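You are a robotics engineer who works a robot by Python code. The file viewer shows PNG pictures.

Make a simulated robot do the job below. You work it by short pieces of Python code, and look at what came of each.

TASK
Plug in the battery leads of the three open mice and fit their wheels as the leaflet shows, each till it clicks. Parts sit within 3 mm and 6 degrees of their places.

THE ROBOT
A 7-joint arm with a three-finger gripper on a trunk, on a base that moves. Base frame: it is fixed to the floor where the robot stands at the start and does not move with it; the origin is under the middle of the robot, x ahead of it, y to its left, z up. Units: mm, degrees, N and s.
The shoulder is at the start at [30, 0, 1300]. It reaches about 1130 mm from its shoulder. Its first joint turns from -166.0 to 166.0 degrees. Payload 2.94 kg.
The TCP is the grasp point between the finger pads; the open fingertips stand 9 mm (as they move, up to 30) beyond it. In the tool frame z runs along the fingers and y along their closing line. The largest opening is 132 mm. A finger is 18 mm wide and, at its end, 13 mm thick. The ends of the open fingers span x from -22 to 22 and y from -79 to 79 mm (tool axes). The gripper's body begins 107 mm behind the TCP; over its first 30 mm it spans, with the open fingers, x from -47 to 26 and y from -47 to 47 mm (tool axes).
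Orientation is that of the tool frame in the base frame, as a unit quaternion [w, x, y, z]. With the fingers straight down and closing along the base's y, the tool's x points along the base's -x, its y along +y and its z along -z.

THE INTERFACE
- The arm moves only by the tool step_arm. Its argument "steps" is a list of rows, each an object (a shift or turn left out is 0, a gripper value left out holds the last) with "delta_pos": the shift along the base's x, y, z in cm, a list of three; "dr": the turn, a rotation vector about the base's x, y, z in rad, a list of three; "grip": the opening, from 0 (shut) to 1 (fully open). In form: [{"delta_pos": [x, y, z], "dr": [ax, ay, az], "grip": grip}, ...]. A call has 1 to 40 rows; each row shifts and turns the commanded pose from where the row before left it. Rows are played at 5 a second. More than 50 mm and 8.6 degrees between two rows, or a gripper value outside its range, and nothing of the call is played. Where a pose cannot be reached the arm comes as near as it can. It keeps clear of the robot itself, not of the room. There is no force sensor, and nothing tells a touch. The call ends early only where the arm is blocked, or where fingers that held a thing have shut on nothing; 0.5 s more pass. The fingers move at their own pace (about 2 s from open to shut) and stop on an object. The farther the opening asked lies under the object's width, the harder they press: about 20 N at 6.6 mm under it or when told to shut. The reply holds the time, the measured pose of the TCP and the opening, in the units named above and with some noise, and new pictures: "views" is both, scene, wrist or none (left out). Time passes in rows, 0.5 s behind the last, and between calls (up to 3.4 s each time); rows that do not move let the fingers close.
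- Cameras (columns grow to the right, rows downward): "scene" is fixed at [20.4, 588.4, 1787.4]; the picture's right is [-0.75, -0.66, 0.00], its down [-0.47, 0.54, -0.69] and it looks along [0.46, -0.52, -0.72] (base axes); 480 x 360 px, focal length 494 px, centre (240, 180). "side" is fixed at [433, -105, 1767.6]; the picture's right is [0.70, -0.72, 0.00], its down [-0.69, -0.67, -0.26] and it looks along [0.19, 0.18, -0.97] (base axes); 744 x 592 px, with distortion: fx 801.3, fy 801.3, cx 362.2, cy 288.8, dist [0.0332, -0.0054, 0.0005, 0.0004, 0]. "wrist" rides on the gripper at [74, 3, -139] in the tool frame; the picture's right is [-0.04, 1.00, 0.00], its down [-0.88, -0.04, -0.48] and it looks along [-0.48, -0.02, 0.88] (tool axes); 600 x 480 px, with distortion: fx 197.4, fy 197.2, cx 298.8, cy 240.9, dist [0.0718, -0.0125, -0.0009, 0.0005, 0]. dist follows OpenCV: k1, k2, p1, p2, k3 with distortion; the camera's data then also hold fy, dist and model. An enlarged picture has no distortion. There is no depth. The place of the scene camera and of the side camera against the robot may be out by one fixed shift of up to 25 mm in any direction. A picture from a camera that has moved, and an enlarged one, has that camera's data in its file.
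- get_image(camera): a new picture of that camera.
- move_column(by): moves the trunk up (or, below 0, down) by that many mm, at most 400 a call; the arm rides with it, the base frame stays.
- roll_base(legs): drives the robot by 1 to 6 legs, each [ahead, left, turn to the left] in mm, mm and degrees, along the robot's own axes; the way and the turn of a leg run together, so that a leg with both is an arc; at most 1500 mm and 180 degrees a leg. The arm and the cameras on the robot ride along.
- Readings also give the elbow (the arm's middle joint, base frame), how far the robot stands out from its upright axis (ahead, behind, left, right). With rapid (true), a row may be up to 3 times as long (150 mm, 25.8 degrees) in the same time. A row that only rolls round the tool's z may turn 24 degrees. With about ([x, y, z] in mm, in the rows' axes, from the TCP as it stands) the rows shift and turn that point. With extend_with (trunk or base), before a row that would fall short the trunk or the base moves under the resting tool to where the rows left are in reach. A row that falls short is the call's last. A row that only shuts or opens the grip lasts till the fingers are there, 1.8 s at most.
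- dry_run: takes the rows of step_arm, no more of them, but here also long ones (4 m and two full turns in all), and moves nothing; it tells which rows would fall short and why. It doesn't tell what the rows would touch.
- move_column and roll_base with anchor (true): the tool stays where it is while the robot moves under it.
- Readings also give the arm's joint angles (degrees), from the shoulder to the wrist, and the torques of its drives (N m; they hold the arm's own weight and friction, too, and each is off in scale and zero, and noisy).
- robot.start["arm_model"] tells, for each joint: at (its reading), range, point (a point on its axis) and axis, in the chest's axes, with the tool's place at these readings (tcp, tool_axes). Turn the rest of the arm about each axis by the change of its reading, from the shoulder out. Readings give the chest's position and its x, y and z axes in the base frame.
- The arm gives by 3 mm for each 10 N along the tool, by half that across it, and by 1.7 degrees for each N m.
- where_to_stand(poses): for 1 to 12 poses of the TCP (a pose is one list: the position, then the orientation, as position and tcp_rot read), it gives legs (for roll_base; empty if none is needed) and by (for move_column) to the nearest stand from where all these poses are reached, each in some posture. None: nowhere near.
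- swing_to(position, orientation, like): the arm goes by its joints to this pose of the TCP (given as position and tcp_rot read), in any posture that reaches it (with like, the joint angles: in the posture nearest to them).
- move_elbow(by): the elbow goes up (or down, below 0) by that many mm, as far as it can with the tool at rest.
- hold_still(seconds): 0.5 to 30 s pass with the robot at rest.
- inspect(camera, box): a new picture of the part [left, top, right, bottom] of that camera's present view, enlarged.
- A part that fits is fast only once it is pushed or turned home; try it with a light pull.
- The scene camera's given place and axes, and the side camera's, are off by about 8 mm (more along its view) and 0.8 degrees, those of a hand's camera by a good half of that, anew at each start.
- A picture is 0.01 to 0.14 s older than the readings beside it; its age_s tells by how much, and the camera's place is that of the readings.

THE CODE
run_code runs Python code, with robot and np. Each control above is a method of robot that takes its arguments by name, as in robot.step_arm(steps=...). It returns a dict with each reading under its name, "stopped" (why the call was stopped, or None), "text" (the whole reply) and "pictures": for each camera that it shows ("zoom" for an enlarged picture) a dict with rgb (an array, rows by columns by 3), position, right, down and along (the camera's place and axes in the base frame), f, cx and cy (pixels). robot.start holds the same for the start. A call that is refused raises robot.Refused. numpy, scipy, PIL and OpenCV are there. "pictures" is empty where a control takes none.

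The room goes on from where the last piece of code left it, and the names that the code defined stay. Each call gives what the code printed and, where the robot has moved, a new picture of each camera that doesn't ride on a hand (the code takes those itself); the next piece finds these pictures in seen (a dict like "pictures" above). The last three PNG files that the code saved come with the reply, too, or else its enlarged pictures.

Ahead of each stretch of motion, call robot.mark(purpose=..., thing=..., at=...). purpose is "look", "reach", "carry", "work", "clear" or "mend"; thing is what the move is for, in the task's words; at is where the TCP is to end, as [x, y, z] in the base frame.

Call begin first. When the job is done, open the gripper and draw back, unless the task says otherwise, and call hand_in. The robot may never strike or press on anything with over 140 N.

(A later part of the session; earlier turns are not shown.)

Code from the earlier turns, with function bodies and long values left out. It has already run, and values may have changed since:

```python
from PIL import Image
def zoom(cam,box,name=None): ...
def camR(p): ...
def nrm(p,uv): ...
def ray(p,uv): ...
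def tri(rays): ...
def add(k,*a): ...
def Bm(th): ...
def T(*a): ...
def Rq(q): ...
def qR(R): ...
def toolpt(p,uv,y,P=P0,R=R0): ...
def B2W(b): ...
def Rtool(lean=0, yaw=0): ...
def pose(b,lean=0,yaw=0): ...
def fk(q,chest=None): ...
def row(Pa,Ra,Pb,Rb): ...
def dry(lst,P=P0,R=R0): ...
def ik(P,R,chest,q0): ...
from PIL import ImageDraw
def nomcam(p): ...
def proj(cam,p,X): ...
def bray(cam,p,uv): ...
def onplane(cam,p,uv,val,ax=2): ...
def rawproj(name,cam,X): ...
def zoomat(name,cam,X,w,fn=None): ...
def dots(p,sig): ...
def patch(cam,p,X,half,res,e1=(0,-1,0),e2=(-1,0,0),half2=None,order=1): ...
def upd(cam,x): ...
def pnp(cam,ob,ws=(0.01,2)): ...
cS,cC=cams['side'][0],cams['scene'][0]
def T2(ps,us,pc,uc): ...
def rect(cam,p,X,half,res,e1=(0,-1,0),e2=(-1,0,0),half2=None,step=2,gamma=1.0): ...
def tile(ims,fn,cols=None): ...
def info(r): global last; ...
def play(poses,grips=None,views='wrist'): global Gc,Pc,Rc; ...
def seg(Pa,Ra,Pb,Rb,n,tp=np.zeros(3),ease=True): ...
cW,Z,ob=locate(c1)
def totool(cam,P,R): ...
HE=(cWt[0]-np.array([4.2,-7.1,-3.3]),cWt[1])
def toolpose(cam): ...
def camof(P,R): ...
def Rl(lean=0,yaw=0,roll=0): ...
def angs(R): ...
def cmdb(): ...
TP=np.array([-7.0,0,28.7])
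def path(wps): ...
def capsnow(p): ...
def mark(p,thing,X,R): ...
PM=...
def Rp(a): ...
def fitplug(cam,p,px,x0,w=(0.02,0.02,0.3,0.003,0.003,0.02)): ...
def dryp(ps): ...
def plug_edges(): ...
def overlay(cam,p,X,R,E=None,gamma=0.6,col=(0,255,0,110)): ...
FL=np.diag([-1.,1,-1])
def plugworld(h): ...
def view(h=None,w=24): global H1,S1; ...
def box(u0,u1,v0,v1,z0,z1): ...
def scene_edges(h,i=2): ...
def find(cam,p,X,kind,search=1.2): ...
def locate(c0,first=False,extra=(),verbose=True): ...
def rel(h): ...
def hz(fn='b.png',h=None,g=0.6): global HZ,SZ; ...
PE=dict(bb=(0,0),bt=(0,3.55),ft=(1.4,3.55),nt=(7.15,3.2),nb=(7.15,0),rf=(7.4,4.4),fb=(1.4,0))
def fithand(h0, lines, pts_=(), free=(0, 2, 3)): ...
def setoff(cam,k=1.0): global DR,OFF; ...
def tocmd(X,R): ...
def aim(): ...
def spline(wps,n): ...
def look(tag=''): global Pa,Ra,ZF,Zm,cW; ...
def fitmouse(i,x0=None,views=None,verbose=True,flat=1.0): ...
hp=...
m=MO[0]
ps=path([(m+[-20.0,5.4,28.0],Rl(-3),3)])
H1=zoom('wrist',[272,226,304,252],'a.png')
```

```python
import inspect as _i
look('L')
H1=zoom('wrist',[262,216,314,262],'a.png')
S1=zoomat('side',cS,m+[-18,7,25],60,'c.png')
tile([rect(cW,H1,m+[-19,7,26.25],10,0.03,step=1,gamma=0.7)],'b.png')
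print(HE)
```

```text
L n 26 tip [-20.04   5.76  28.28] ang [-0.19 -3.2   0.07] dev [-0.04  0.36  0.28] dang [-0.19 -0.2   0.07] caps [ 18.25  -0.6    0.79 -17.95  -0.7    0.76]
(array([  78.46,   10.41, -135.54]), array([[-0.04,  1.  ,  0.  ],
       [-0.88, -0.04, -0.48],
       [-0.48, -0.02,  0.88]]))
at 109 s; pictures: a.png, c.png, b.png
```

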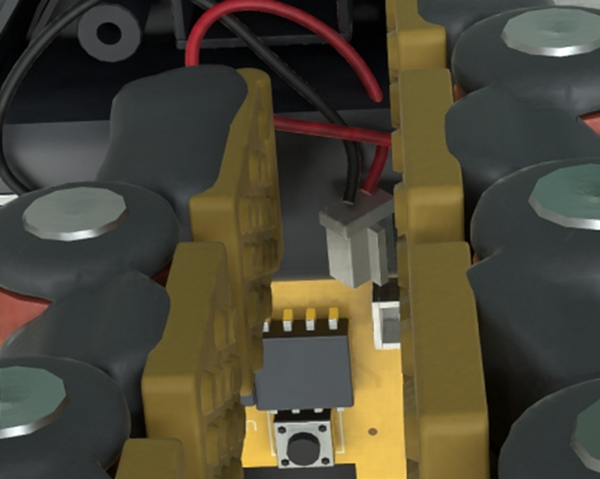

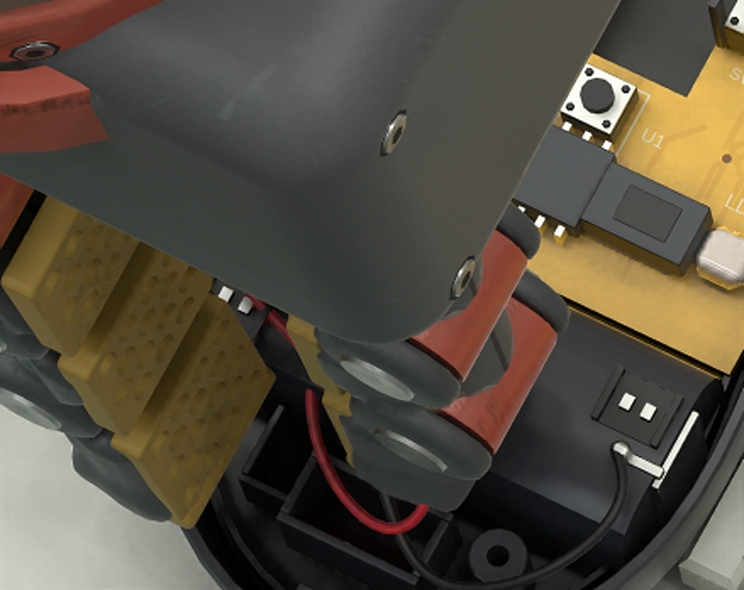

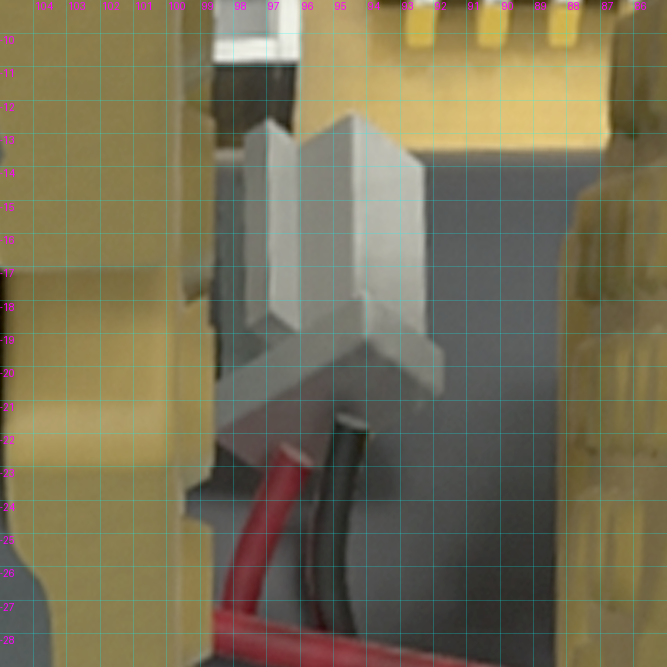

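```python
X=m+[-20,-1.5,27.2]
mark('mend','battery plug of the left mouse',X,Rl(-3))
ps=path([(m+[-20,2.5,27.6],Rl(-3),3,False),(X,Rl(-3),4,False)])
play(ps,views='none')
look('L')
H1=zoom('wrist',[262,216,314,262],'a.png')
S1=zoomat('side',cS,m+[-18,7,25],60,'c.png')
tile([rect(cW,H1,m+[-19,4,26.25],10,0.03,step=1,gamma=0.7)],'b.png')
```

```text
t 110.8 stop None pos [589.4, 203.0, 852.7] cmd [590.3 202.7 851.6] w 10.3 dR [-0.16  0.03  0.09] q [-20.1, 26.7, 28.5, 90.6, -1.3, 30.6, 4.4] tq [-3.5, -29.52, -23.26, -11.38, 0.37, -0.49, 0.02]
L n 26 tip [-19.76  -1.58  27.18] ang [-0.14 -3.21  0.05] dev [ 0.24 -0.08 -0.02] dang [-0.14 -0.21  0.05] caps [ 18.75  -0.55   0.43 -18.    -0.7    0.79]
at 111 s; pictures: scene, side, a.png, c.png, b.png
```

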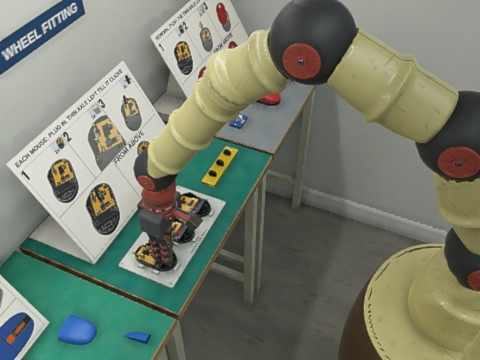

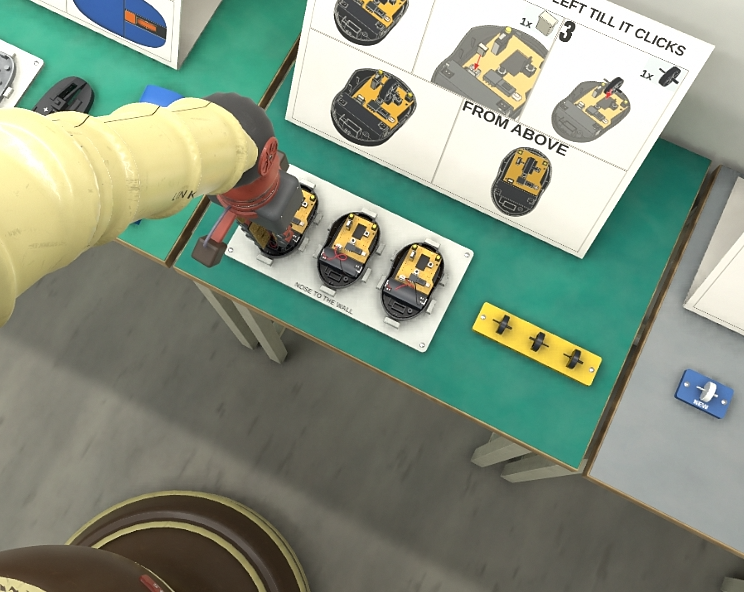

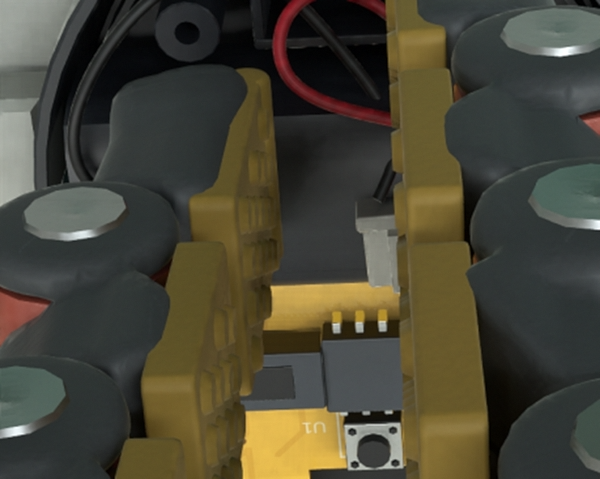

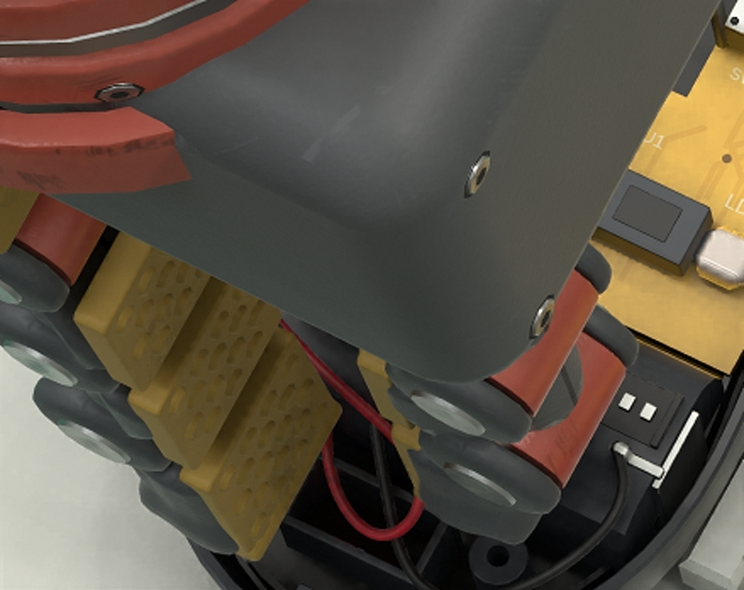

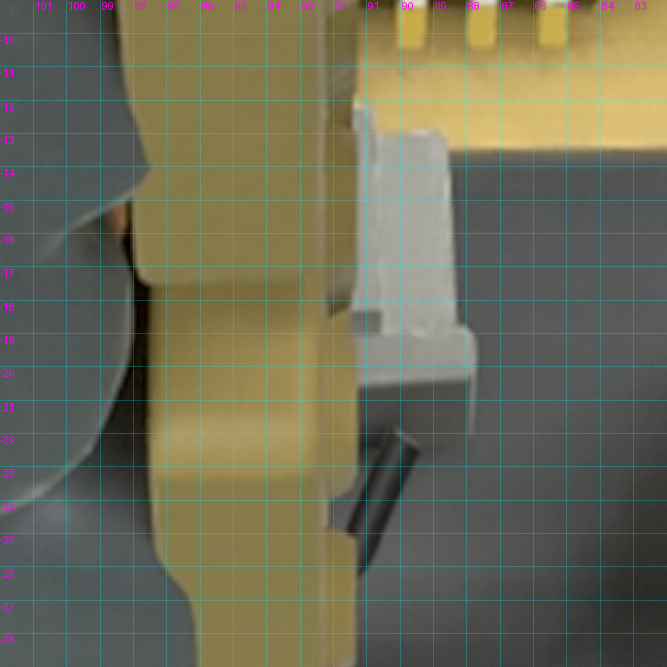

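```python
X=m+[-20.7,3.1,27.8]
mark('reach','battery plug of the left mouse',m+[-20.7,3.1,23],Rl(-3))
ps=spline([(0.35,m+[-20.2,-0.8,29.3],-3),(0.75,m+[-20.6,2.7,29.2],-3),(1,X,-3)],7)
play(ps,views='none')
look('L')
H1=zoom('wrist',[262,216,314,262],'a.png')
tile([rect(cW,H1,m+[-21,3,26.25],10,0.03,step=1,gamma=0.7)],'b.png')
```

```text
t 112.8 stop None pos [587.8, 205.7, 853.3] cmd [588.3 206.9 852.2] w 10.3 dR [-0.28  0.01  0.09] q [-20.6, 26.6, 28.5, 90.7, -1.4, 30.7, 4.9] tq [-3.62, -29.59, -23.37, -10.39, 0.37, -0.48, -0.03]
L n 26 tip [-20.1    3.43  28.14] ang [-0.19 -3.2   0.06] dev [0.6  0.33 0.34] dang [-0.19 -0.2   0.06] caps [ 18.3   -0.6    0.78 -17.95  -0.7    0.78]
at 113 s; pictures: scene, side, a.png, b.png
```

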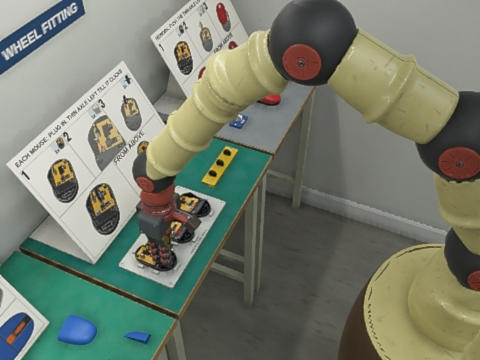

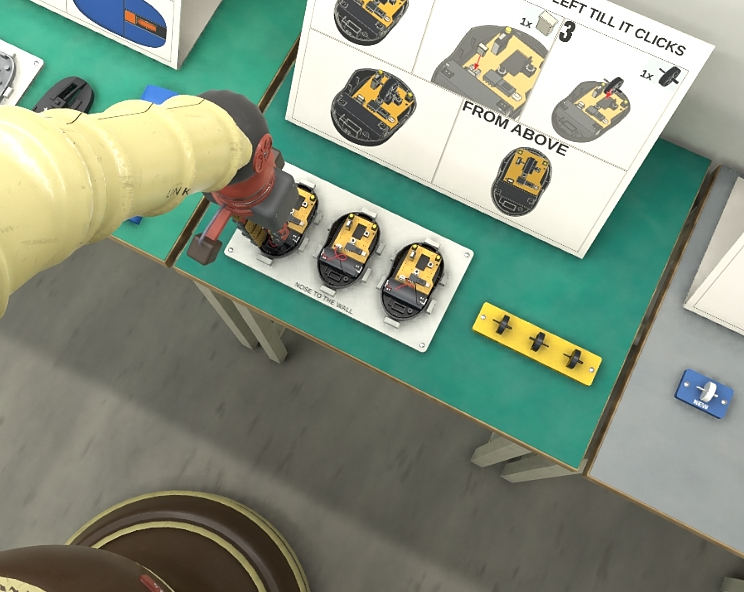

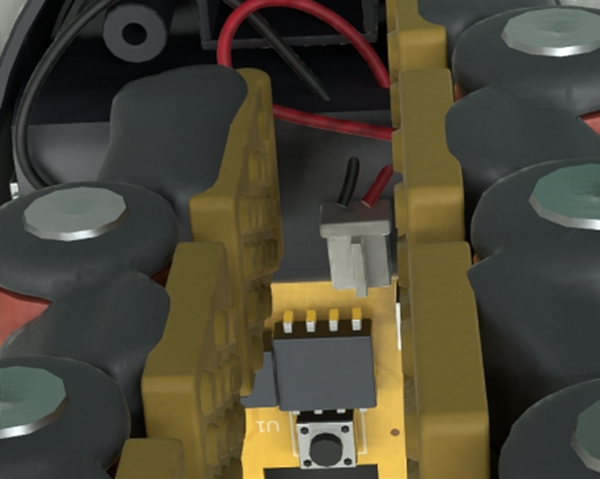

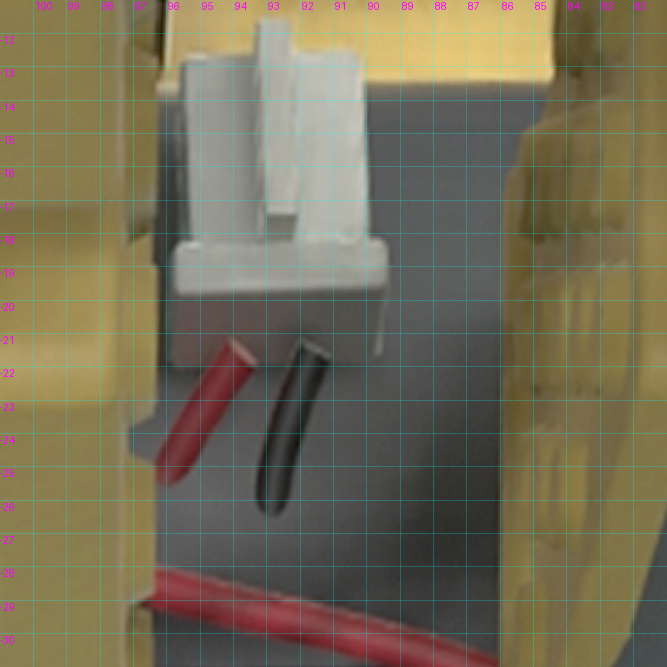

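```python
X=m+[-20.3,4.5,22.9]
ps=spline([(0.35,m+[-20.0,4.4,27.4],-3),(1,X,-3)],7)
play(ps,views='none')
look('L')
H1=zoom('wrist',[262,216,314,262],'a.png')
tile([rect(cW,H1,m+[-21,4,26.25],10,0.03,step=1,gamma=0.7)],'b.png')
```

```text
t 114.6 stop None pos [587.8, 207.5, 849.2] cmd [588.3 208.3 847.3] w 10.3 dR [-0.15 -0.09  0.09] q [-20.7, 27.0, 28.7, 90.5, -1.4, 30.3, 5.0] tq [-3.87, -28.38, -22.53, -10.92, 0.45, -0.2, 0.03]
L n 26 tip [-20.09   4.42  24.32] ang [-0.16 -3.27  0.07] dev [ 0.21 -0.08  1.42] dang [-0.16 -0.27  0.07] caps [ 18.2   -0.6    0.78 -17.95  -0.7    0.78]
at 115 s; pictures: scene, side, a.png, b.png
```

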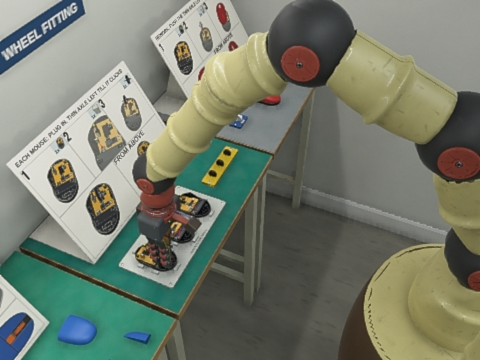

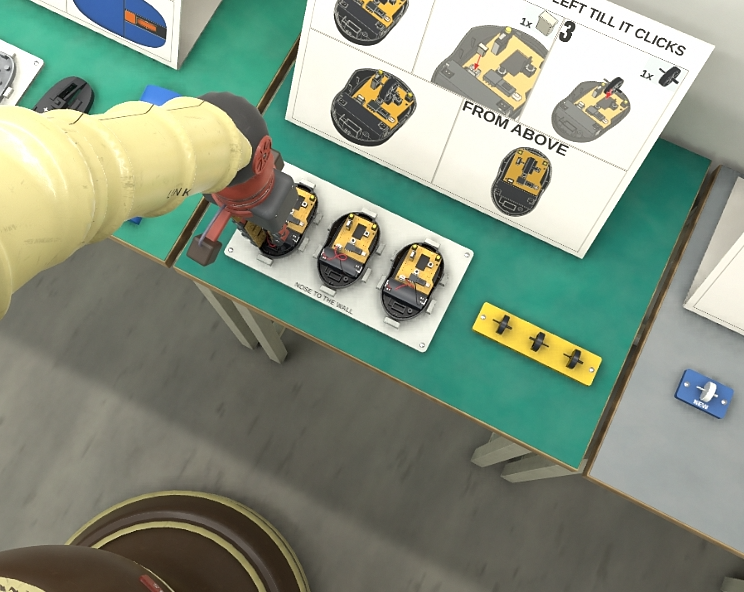

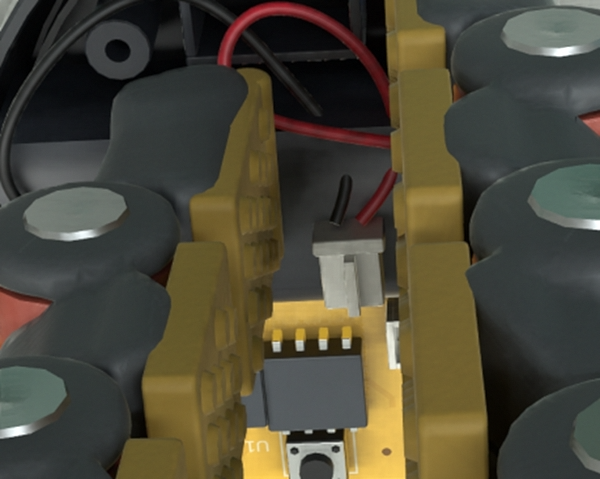

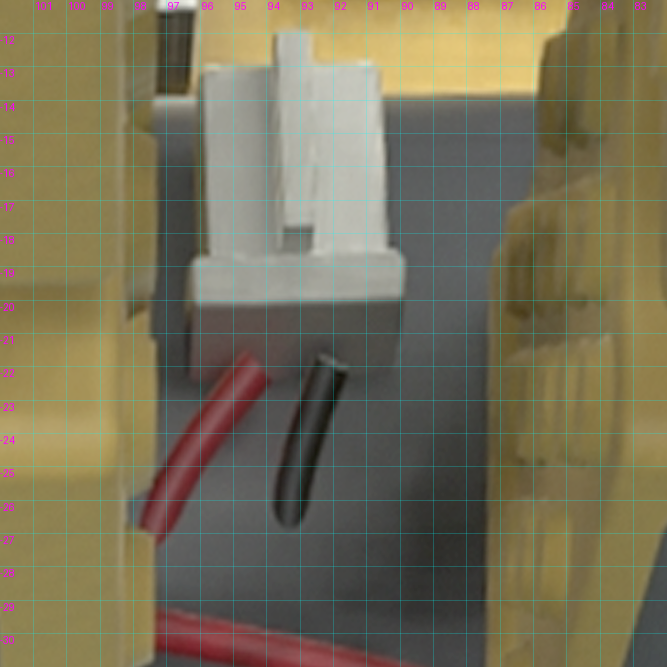

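```python
X=m+[-20.9,5.0,21.9]
ps=path([(X,Rl(-3),3)])
play(ps,views='none')
look('L')
H1=zoom('wrist',[262,216,314,262],'a.png')
tile([rect(cW,H1,m+[-21,4,26.25],10,0.03,step=1,gamma=0.7)],'b.png')
```

```text
t 115.5 stop None pos [586.0, 207.6, 848.3] cmd [587.5 208.6 846.3] w 9.9 dR [-0.15 -0.09  0.09] q [-20.8, 26.9, 28.8, 90.6, -1.4, 30.2, 5.1] tq [-4.19, -26.87, -21.52, -9.36, 0.5, -0.6, -0.04]
L n 26 tip [-21.05   5.02  24.07] ang [-0.16 -3.28  0.05] dev [-0.15  0.02  2.17] dang [-0.16 -0.28  0.05] caps [ 18.15  -0.6    0.8  -17.85  -0.7    0.79]
at 116 s; pictures: scene, side, a.png, b.png
```

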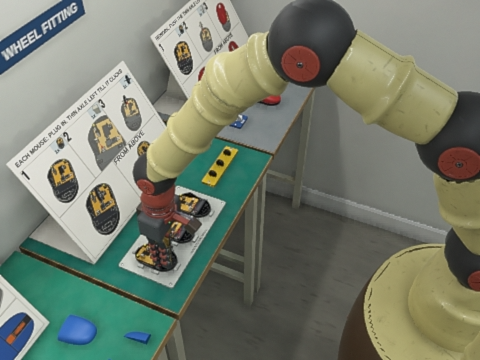

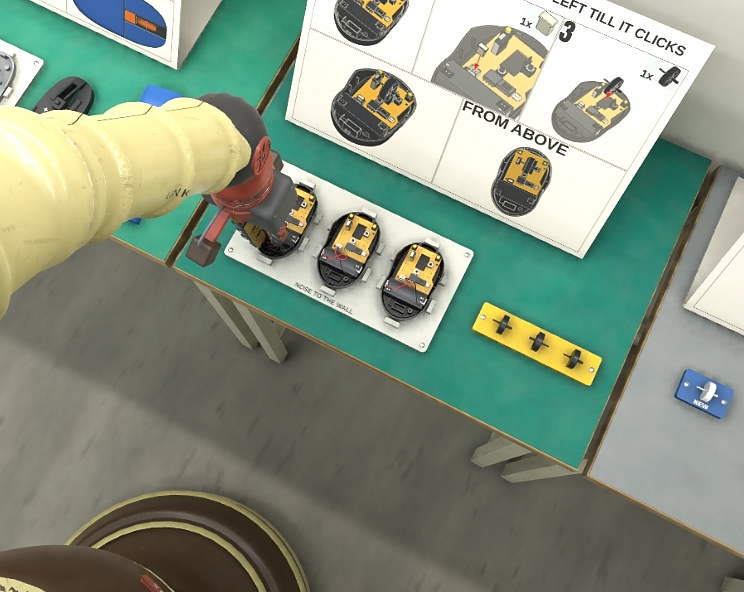

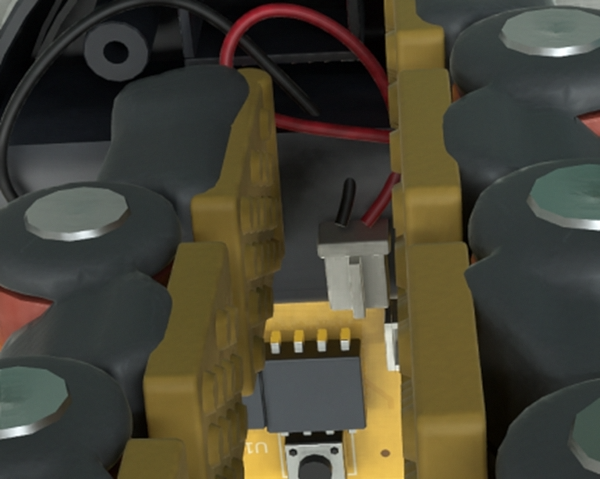

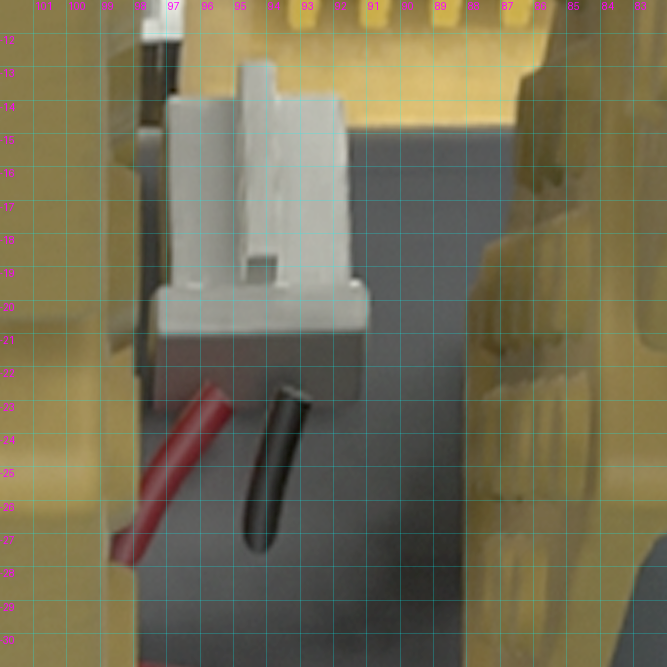

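```python
X=m+[-21.0,5.9,22.1]
ps=path([(X,Rl(-3),3)]); ps+= [ps[-1]]*3
play(ps,[None,5.95,None,None,None,None],views='none')
look('L')
H1=zoom('wrist',[262,216,314,262],'a.png')
tile([rect(cW,H1,m+[-21,5,26.25],10,0.03,step=1,gamma=0.7)],'b.png')
hz('c.png')
```

```text
t 117.2 stop None pos [586.6, 208.3, 849.6] cmd [587.2 209.5 846.5] w 6.3 dR [-0.15 -0.09  0.09] q [-20.8, 26.9, 28.8, 90.6, -1.5, 30.1, 5.2] tq [-3.59, -27.79, -21.86, -9.54, 0.42, -0.22, -0.06]
L n 26 tip [-20.89   5.99  23.51] ang [-0.19 -3.27  0.05] dev [0.11 0.09 1.41] dang [-0.19 -0.27  0.05] caps [ 16.2   -1.15   0.77 -15.95  -1.25   0.86]
at 117 s; pictures: scene, side, a.png, b.png, c.png
```

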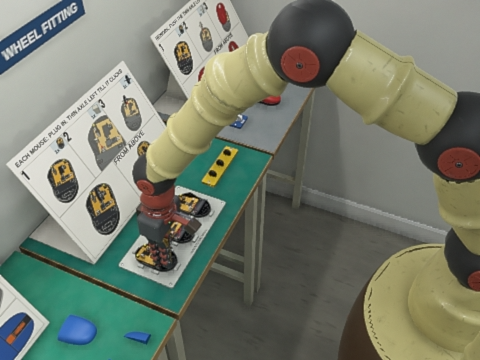

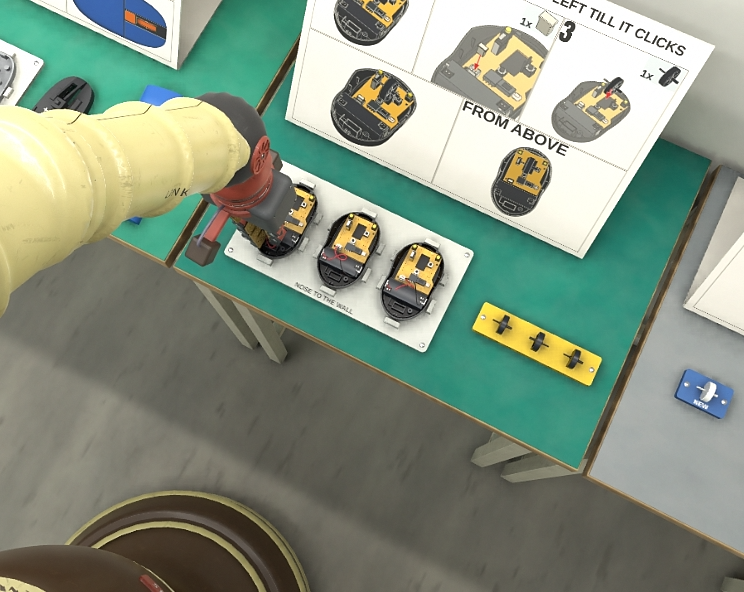

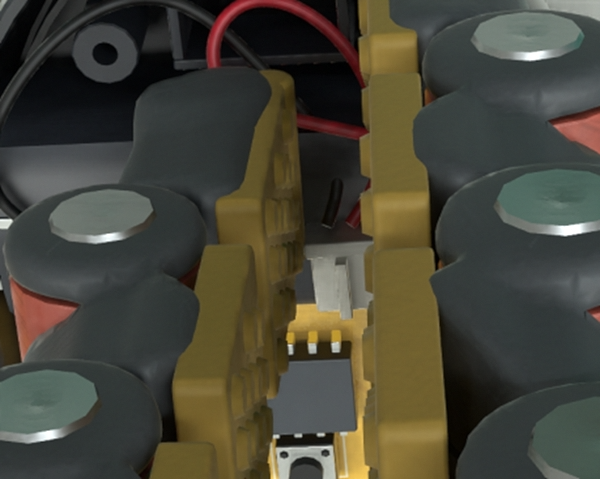

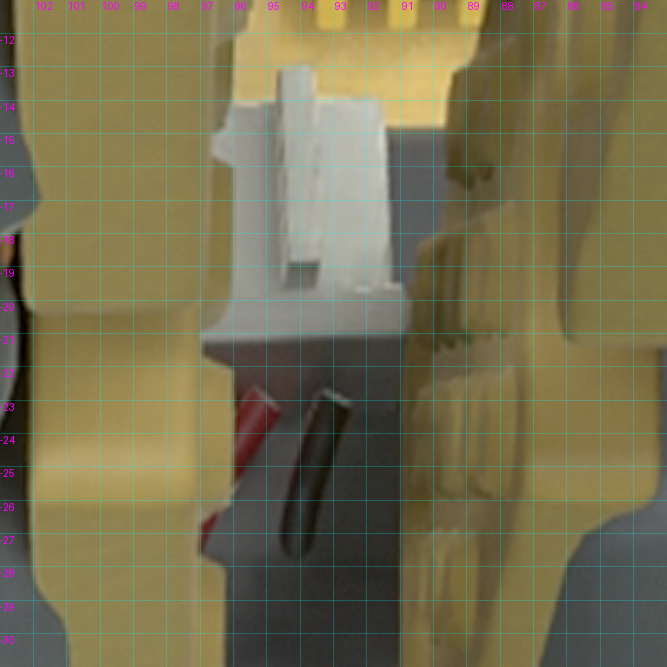

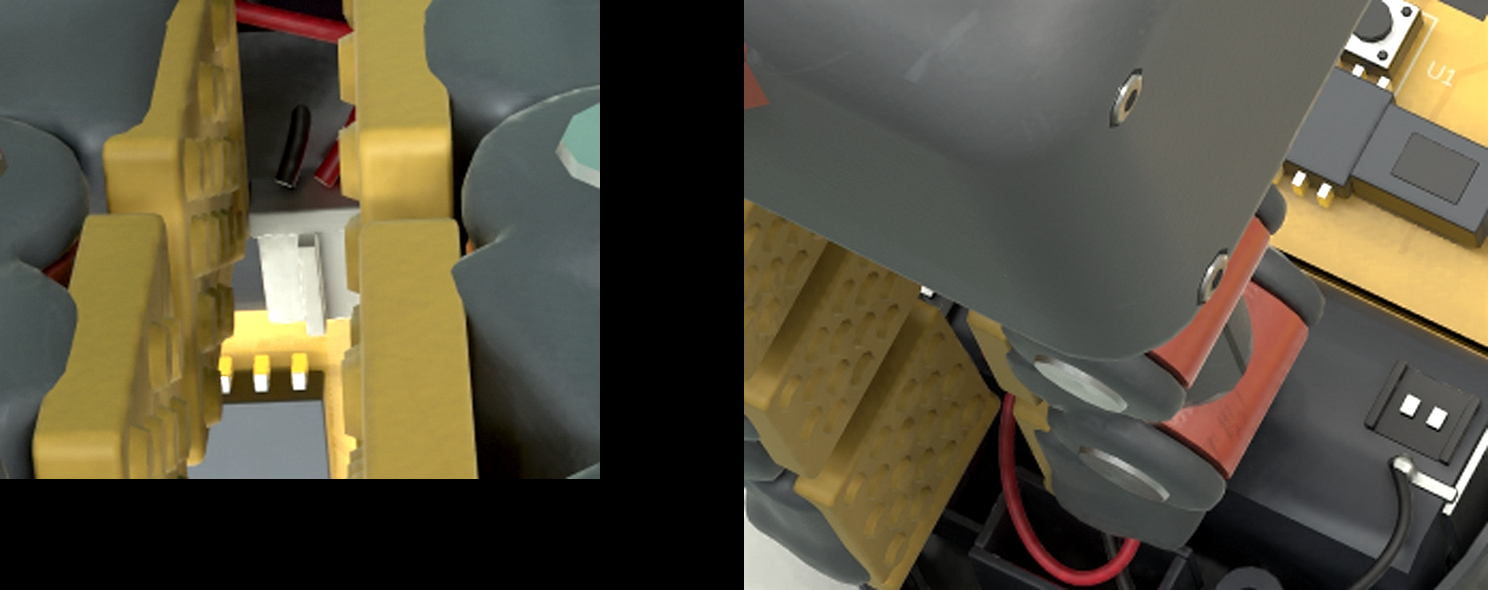

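```python
X=m+[-8.6,11.4,25.5]
mark('carry','battery plug of the left mouse',X,Rl(33))
ps=spline([(0.25,m+[-20,6.5,28],2),(0.7,m+[-10.5,10.7,29],26),(1,X,33)],12)
play(ps,views='none')
look('L'); setoff(cW)
fitmouse(0)
view()
H1=zoom('wrist',[272,226,304,252],'c.png')
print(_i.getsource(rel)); print(PE, PM.keys()); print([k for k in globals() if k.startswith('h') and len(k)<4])
```

```text
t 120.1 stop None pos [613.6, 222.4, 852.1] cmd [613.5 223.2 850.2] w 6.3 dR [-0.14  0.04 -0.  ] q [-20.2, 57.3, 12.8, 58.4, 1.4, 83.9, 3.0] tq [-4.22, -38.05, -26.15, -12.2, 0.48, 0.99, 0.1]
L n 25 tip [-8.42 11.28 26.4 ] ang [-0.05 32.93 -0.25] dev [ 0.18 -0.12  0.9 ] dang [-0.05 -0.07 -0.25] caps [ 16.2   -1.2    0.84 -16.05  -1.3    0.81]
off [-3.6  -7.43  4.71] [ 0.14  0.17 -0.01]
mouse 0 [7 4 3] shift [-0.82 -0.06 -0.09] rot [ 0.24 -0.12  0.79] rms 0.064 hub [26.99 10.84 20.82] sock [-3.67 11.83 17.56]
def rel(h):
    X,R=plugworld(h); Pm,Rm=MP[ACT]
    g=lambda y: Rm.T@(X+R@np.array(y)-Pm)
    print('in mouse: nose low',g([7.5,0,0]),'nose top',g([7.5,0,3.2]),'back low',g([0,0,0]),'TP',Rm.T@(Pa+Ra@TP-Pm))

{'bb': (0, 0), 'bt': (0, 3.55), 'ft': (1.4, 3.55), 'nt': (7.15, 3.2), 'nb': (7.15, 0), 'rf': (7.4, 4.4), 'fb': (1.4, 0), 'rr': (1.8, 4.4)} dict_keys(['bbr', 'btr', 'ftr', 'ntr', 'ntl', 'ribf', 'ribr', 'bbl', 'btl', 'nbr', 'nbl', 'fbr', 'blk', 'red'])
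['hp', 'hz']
at 120 s; pictures: scene, side, a.png, c.png
```

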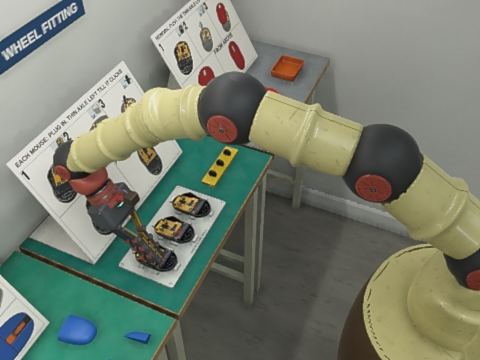

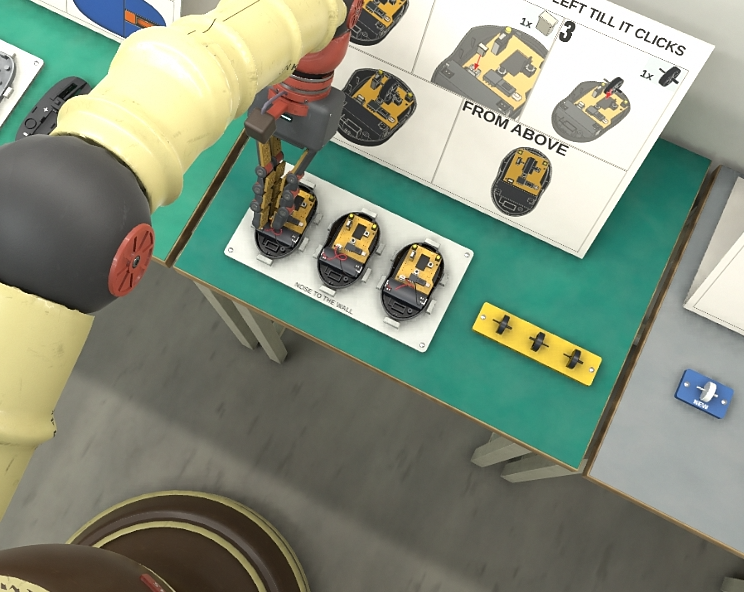

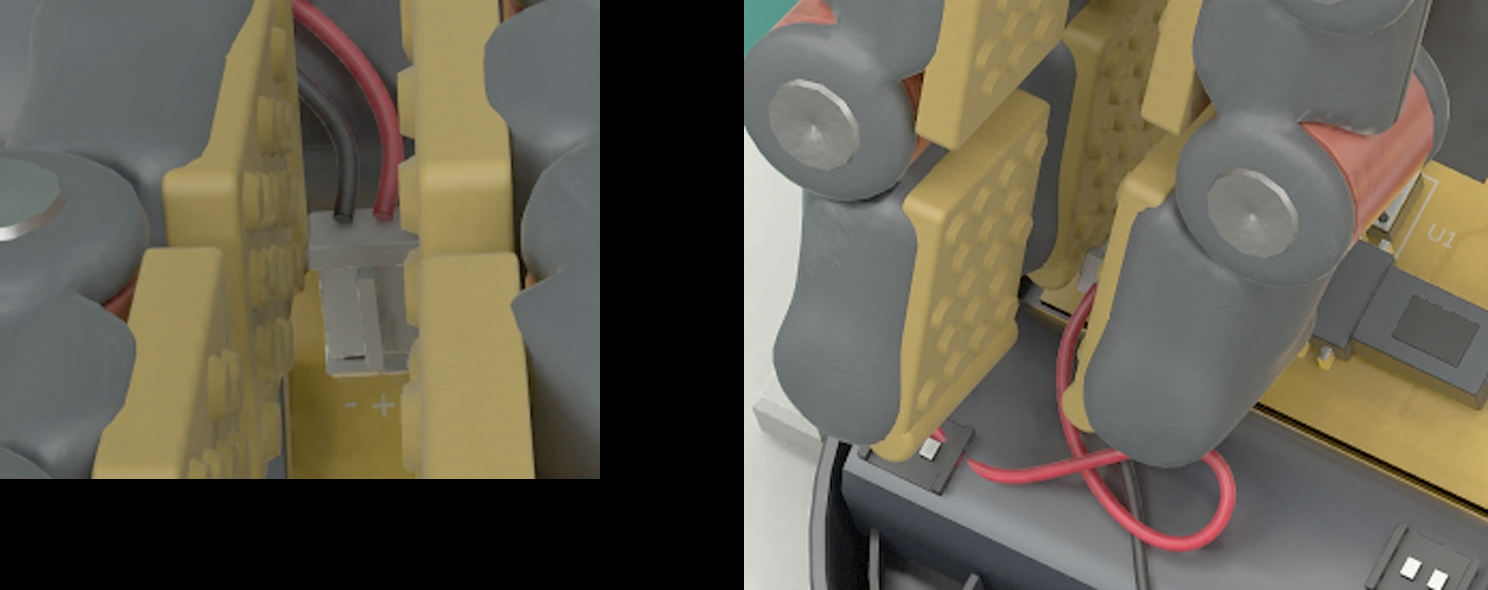

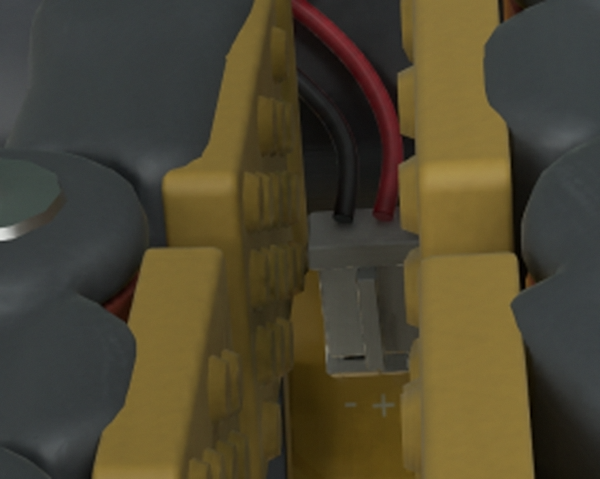

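```python
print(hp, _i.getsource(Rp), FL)
hp=np.array([-6.7,0.1,29.55,3,0,0.])
hz('b.png',hp); rel(hp)
hz('a.png')
```

```text
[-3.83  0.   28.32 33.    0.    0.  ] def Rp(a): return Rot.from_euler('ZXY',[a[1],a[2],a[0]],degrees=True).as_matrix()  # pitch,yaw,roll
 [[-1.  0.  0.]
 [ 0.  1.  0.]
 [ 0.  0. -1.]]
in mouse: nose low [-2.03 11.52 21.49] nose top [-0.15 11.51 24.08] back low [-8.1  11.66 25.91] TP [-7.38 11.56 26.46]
at 120 s; pictures: b.png, a.png
```

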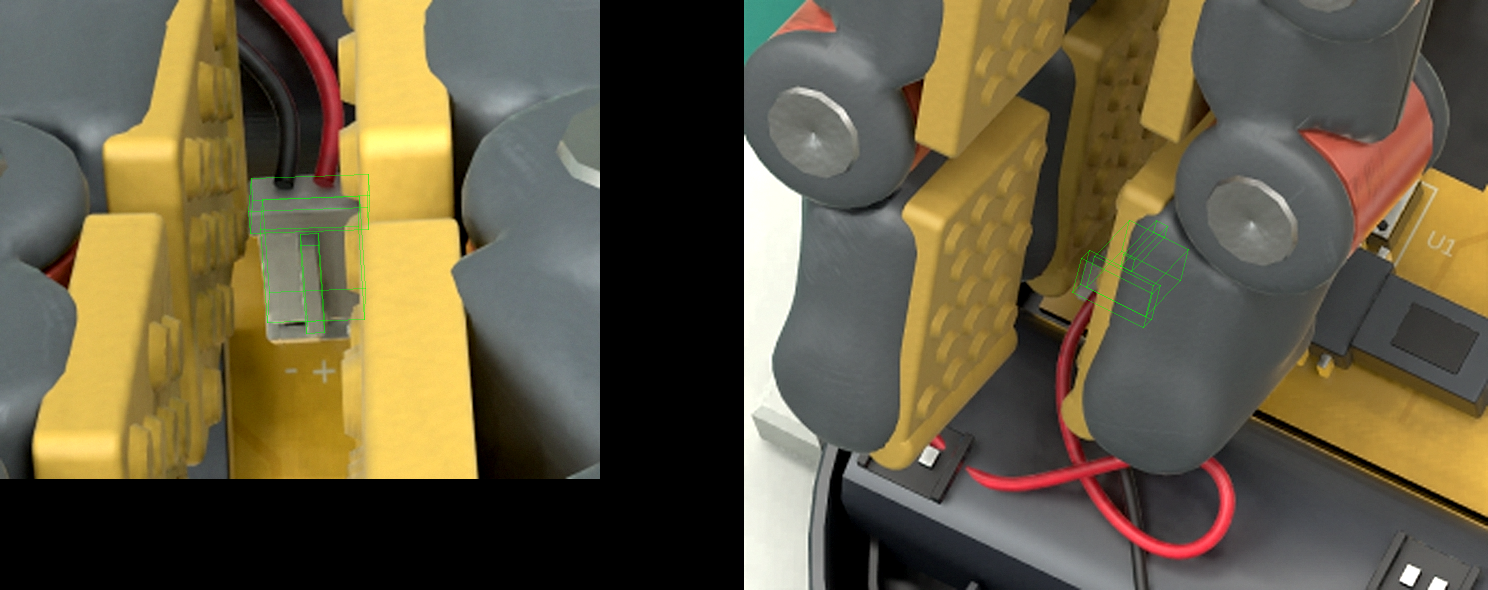

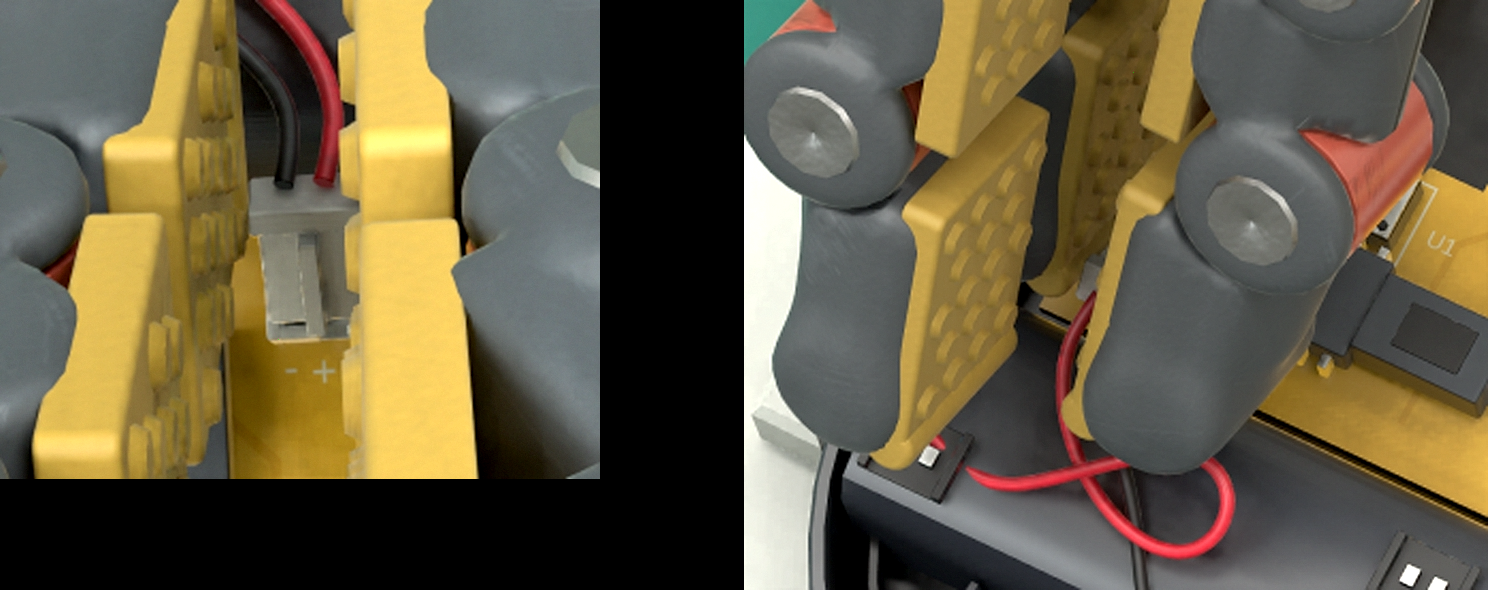

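```python
mark('work','battery plug of the left mouse',m+[0.3,11.7,18.9],Rl(26))
ps=path([(m+[-8.3,11.75,21.0],Rl(33),5),(m+[-4.8,11.75,20.6],Rl(33),4)])
play(ps,views='none')
look('L'); fitmouse(0)
hz('a.png')
```

```text
t 122.0 stop None pos [614.8, 223.6, 848.1] cmd [616.9 224.7 844.4] w 6.3 dR [-0.24  0.18  0.12] q [-20.2, 58.6, 12.5, 57.2, 1.5, 84.5, 2.5] tq [-3.5, -38.32, -25.93, -12.33, 0.23, -0.53, 0.0]
L n 25 tip [-6.4  11.97 20.92] ang [ 0.03 33.29  0.11] dev [-1.6   0.22  0.32] dang [0.03 0.29 0.11] caps [ 16.25  -1.2    0.84 -16.    -1.3    0.81]
mouse 0 [7 2 3] shift [ 0.82 -0.7  -0.17] rot [-0.04 -0.01  0.97] rms 0.04 hub [28.64 10.38 20.63] sock [-2.03 11.26 17.42]
at 122 s; pictures: scene, side, a.png
```

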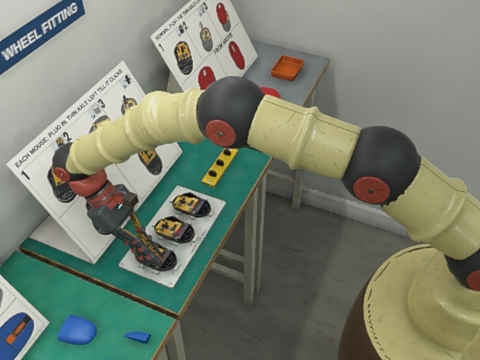

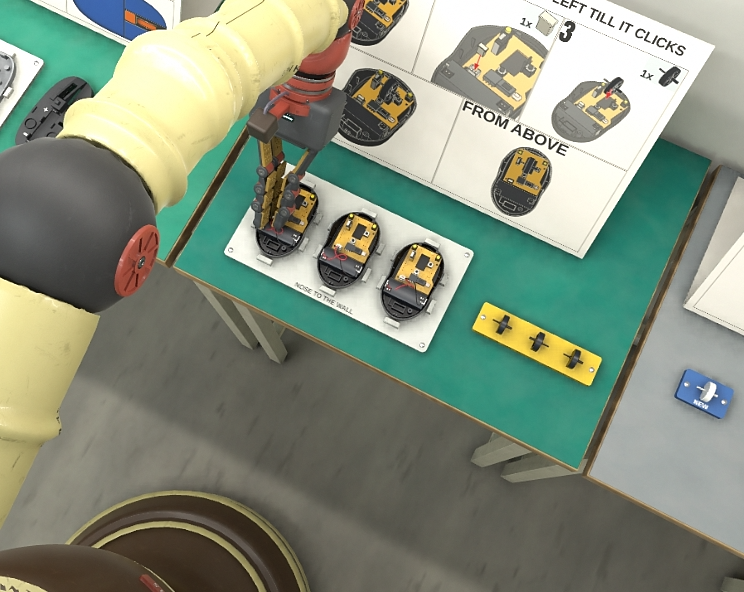

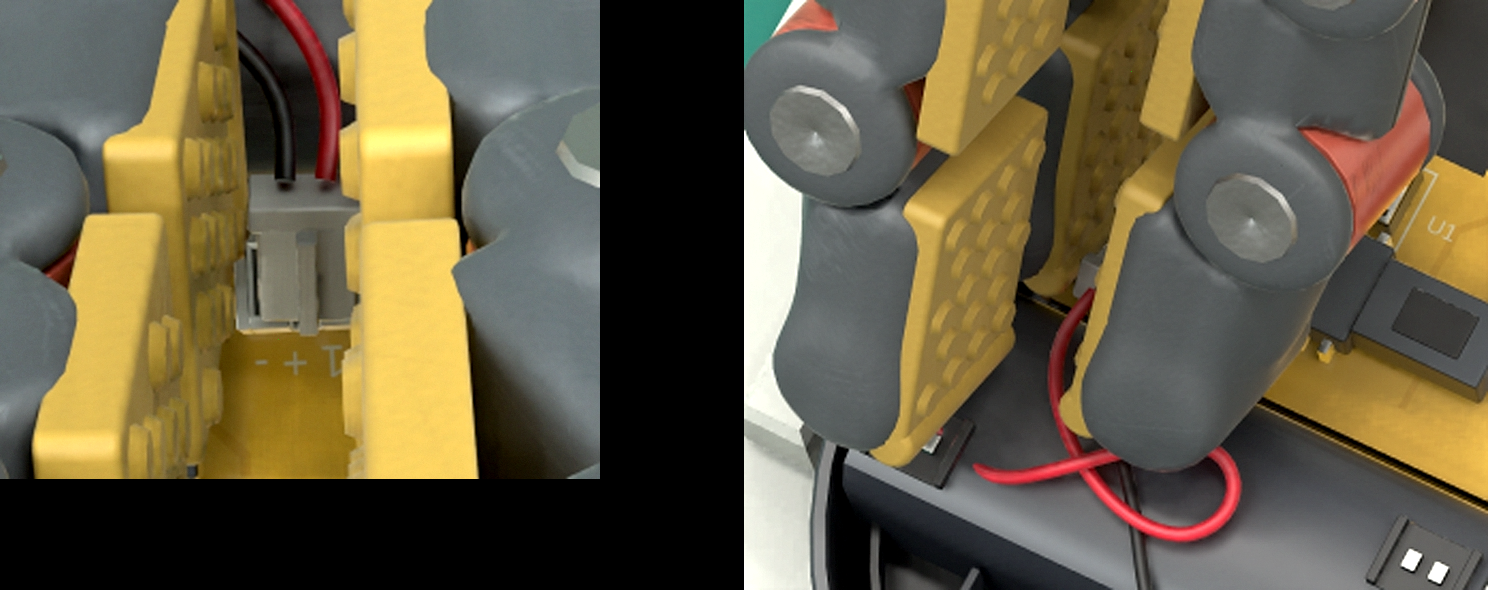

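```python
ps=path([(m+[-2.6,11.2,21.1],Rl(33),4)])
play(ps,views='none')
look('L'); fitmouse(0)
hz('a.png')
```

```text
t 123.9 stop None pos [619.8, 224.7, 848.3] cmd [619.2 224.8 844.9] w 6.3 dR [-0.21 -0.04  0.13] q [-20.2, 58.9, 12.2, 56.7, 1.5, 84.7, 2.5] tq [-4.72, -38.97, -25.6, -12.29, 0.51, 0.53, 0.04]
L n 25 tip [-2.21 11.06 21.39] ang [ 0.1  33.08  0.06] dev [ 0.39 -0.14  0.29] dang [0.1  0.08 0.06] caps [ 16.15  -1.25   0.87 -15.95  -1.35   0.78]
mouse 0 [7 2 3] shift [ 0.8  -0.56 -0.12] rot [ 0.1  -0.01  0.51] rms 0.041 hub [28.7  10.25 20.7 ] sock [-1.96 11.38 17.5 ]
at 124 s; pictures: scene, side, a.png
```

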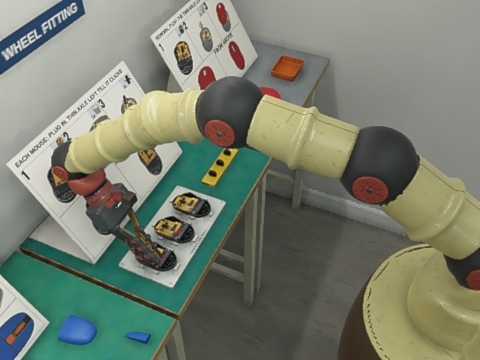

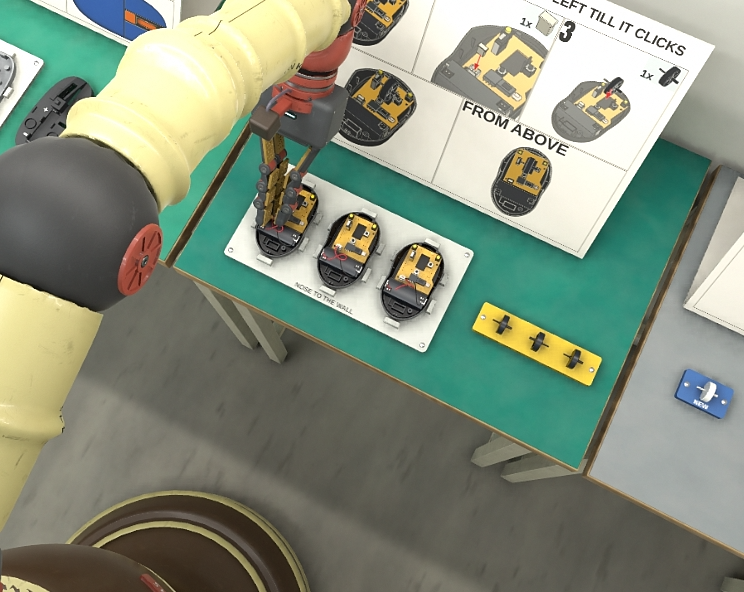

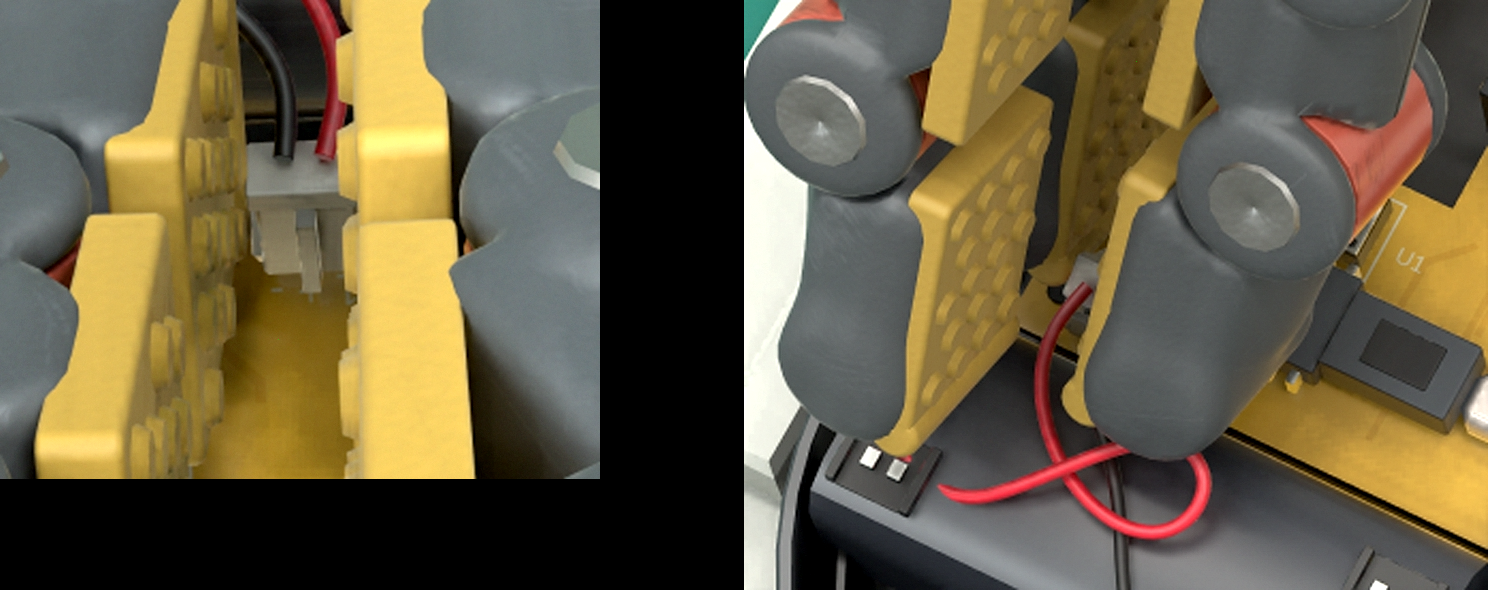

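```python
def crop(p,box,k=4,g=0.8):
    a=p['rgb'][box[1]:box[3],box[0]:box[2]].astype(float); lo,hi=np.percentile(a,[0.5,99.5]); a=(np.clip((a-lo)/(hi-lo),0,1)**g*255).astype(np.uint8)
    I=Image.fromarray(a).resize(((box[2]-box[0])*k,(box[3]-box[1])*k),Image.BICUBIC); d=ImageDraw.Draw(I,'RGBA')
    for x in range((box[0]+19)//20*20,box[2],20): d.line([(x-box[0]+.5)*k,0,(x-box[0]+.5)*k,8],fill=(0,255,255,255)); d.text(((x-box[0])*k+3,8),str(x),fill=(255,0,255,255))
    for y in range((box[1]+19)//20*20,box[3],20): d.line([0,(y-box[1]+.5)*k,8,(y-box[1]+.5)*k],fill=(0,255,255,255)); d.text((10,(y-box[1])*k-4),str(y),fill=(255,0,255,255))
    return I
tile([crop(HZ,[210,110,380,320]),crop(SZ,[280,210,400,360],5)],'a.png')
hp=fithand([-5.5,0.1,29,10,0,0],[(cW,HZ,'bb',(262,142)),(cW,HZ,'bt',(280,170)),(cW,HZ,'ft',(280,209)),(cW,HZ,'nt',(285,274)),(cW,HZ,'rf',(312,292))])
rel(hp); hz('b.png',hp)
CZ=zoomat('scene',cC,Pa+Ra@TP,20,'c.png')
```

```text
hand [-4.27  0.1  29.42 10.39  0.    0.  ] res [-0.1   0.48 -0.54  0.13  0.03]
in mouse: nose low [-0.14 11.76 17.22] nose top [ 2.06 11.74 19.54] back low [-5.58 11.8  22.38] TP [-2.9  11.68 21.49]
at 124 s; pictures: a.png, b.png, c.png
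```

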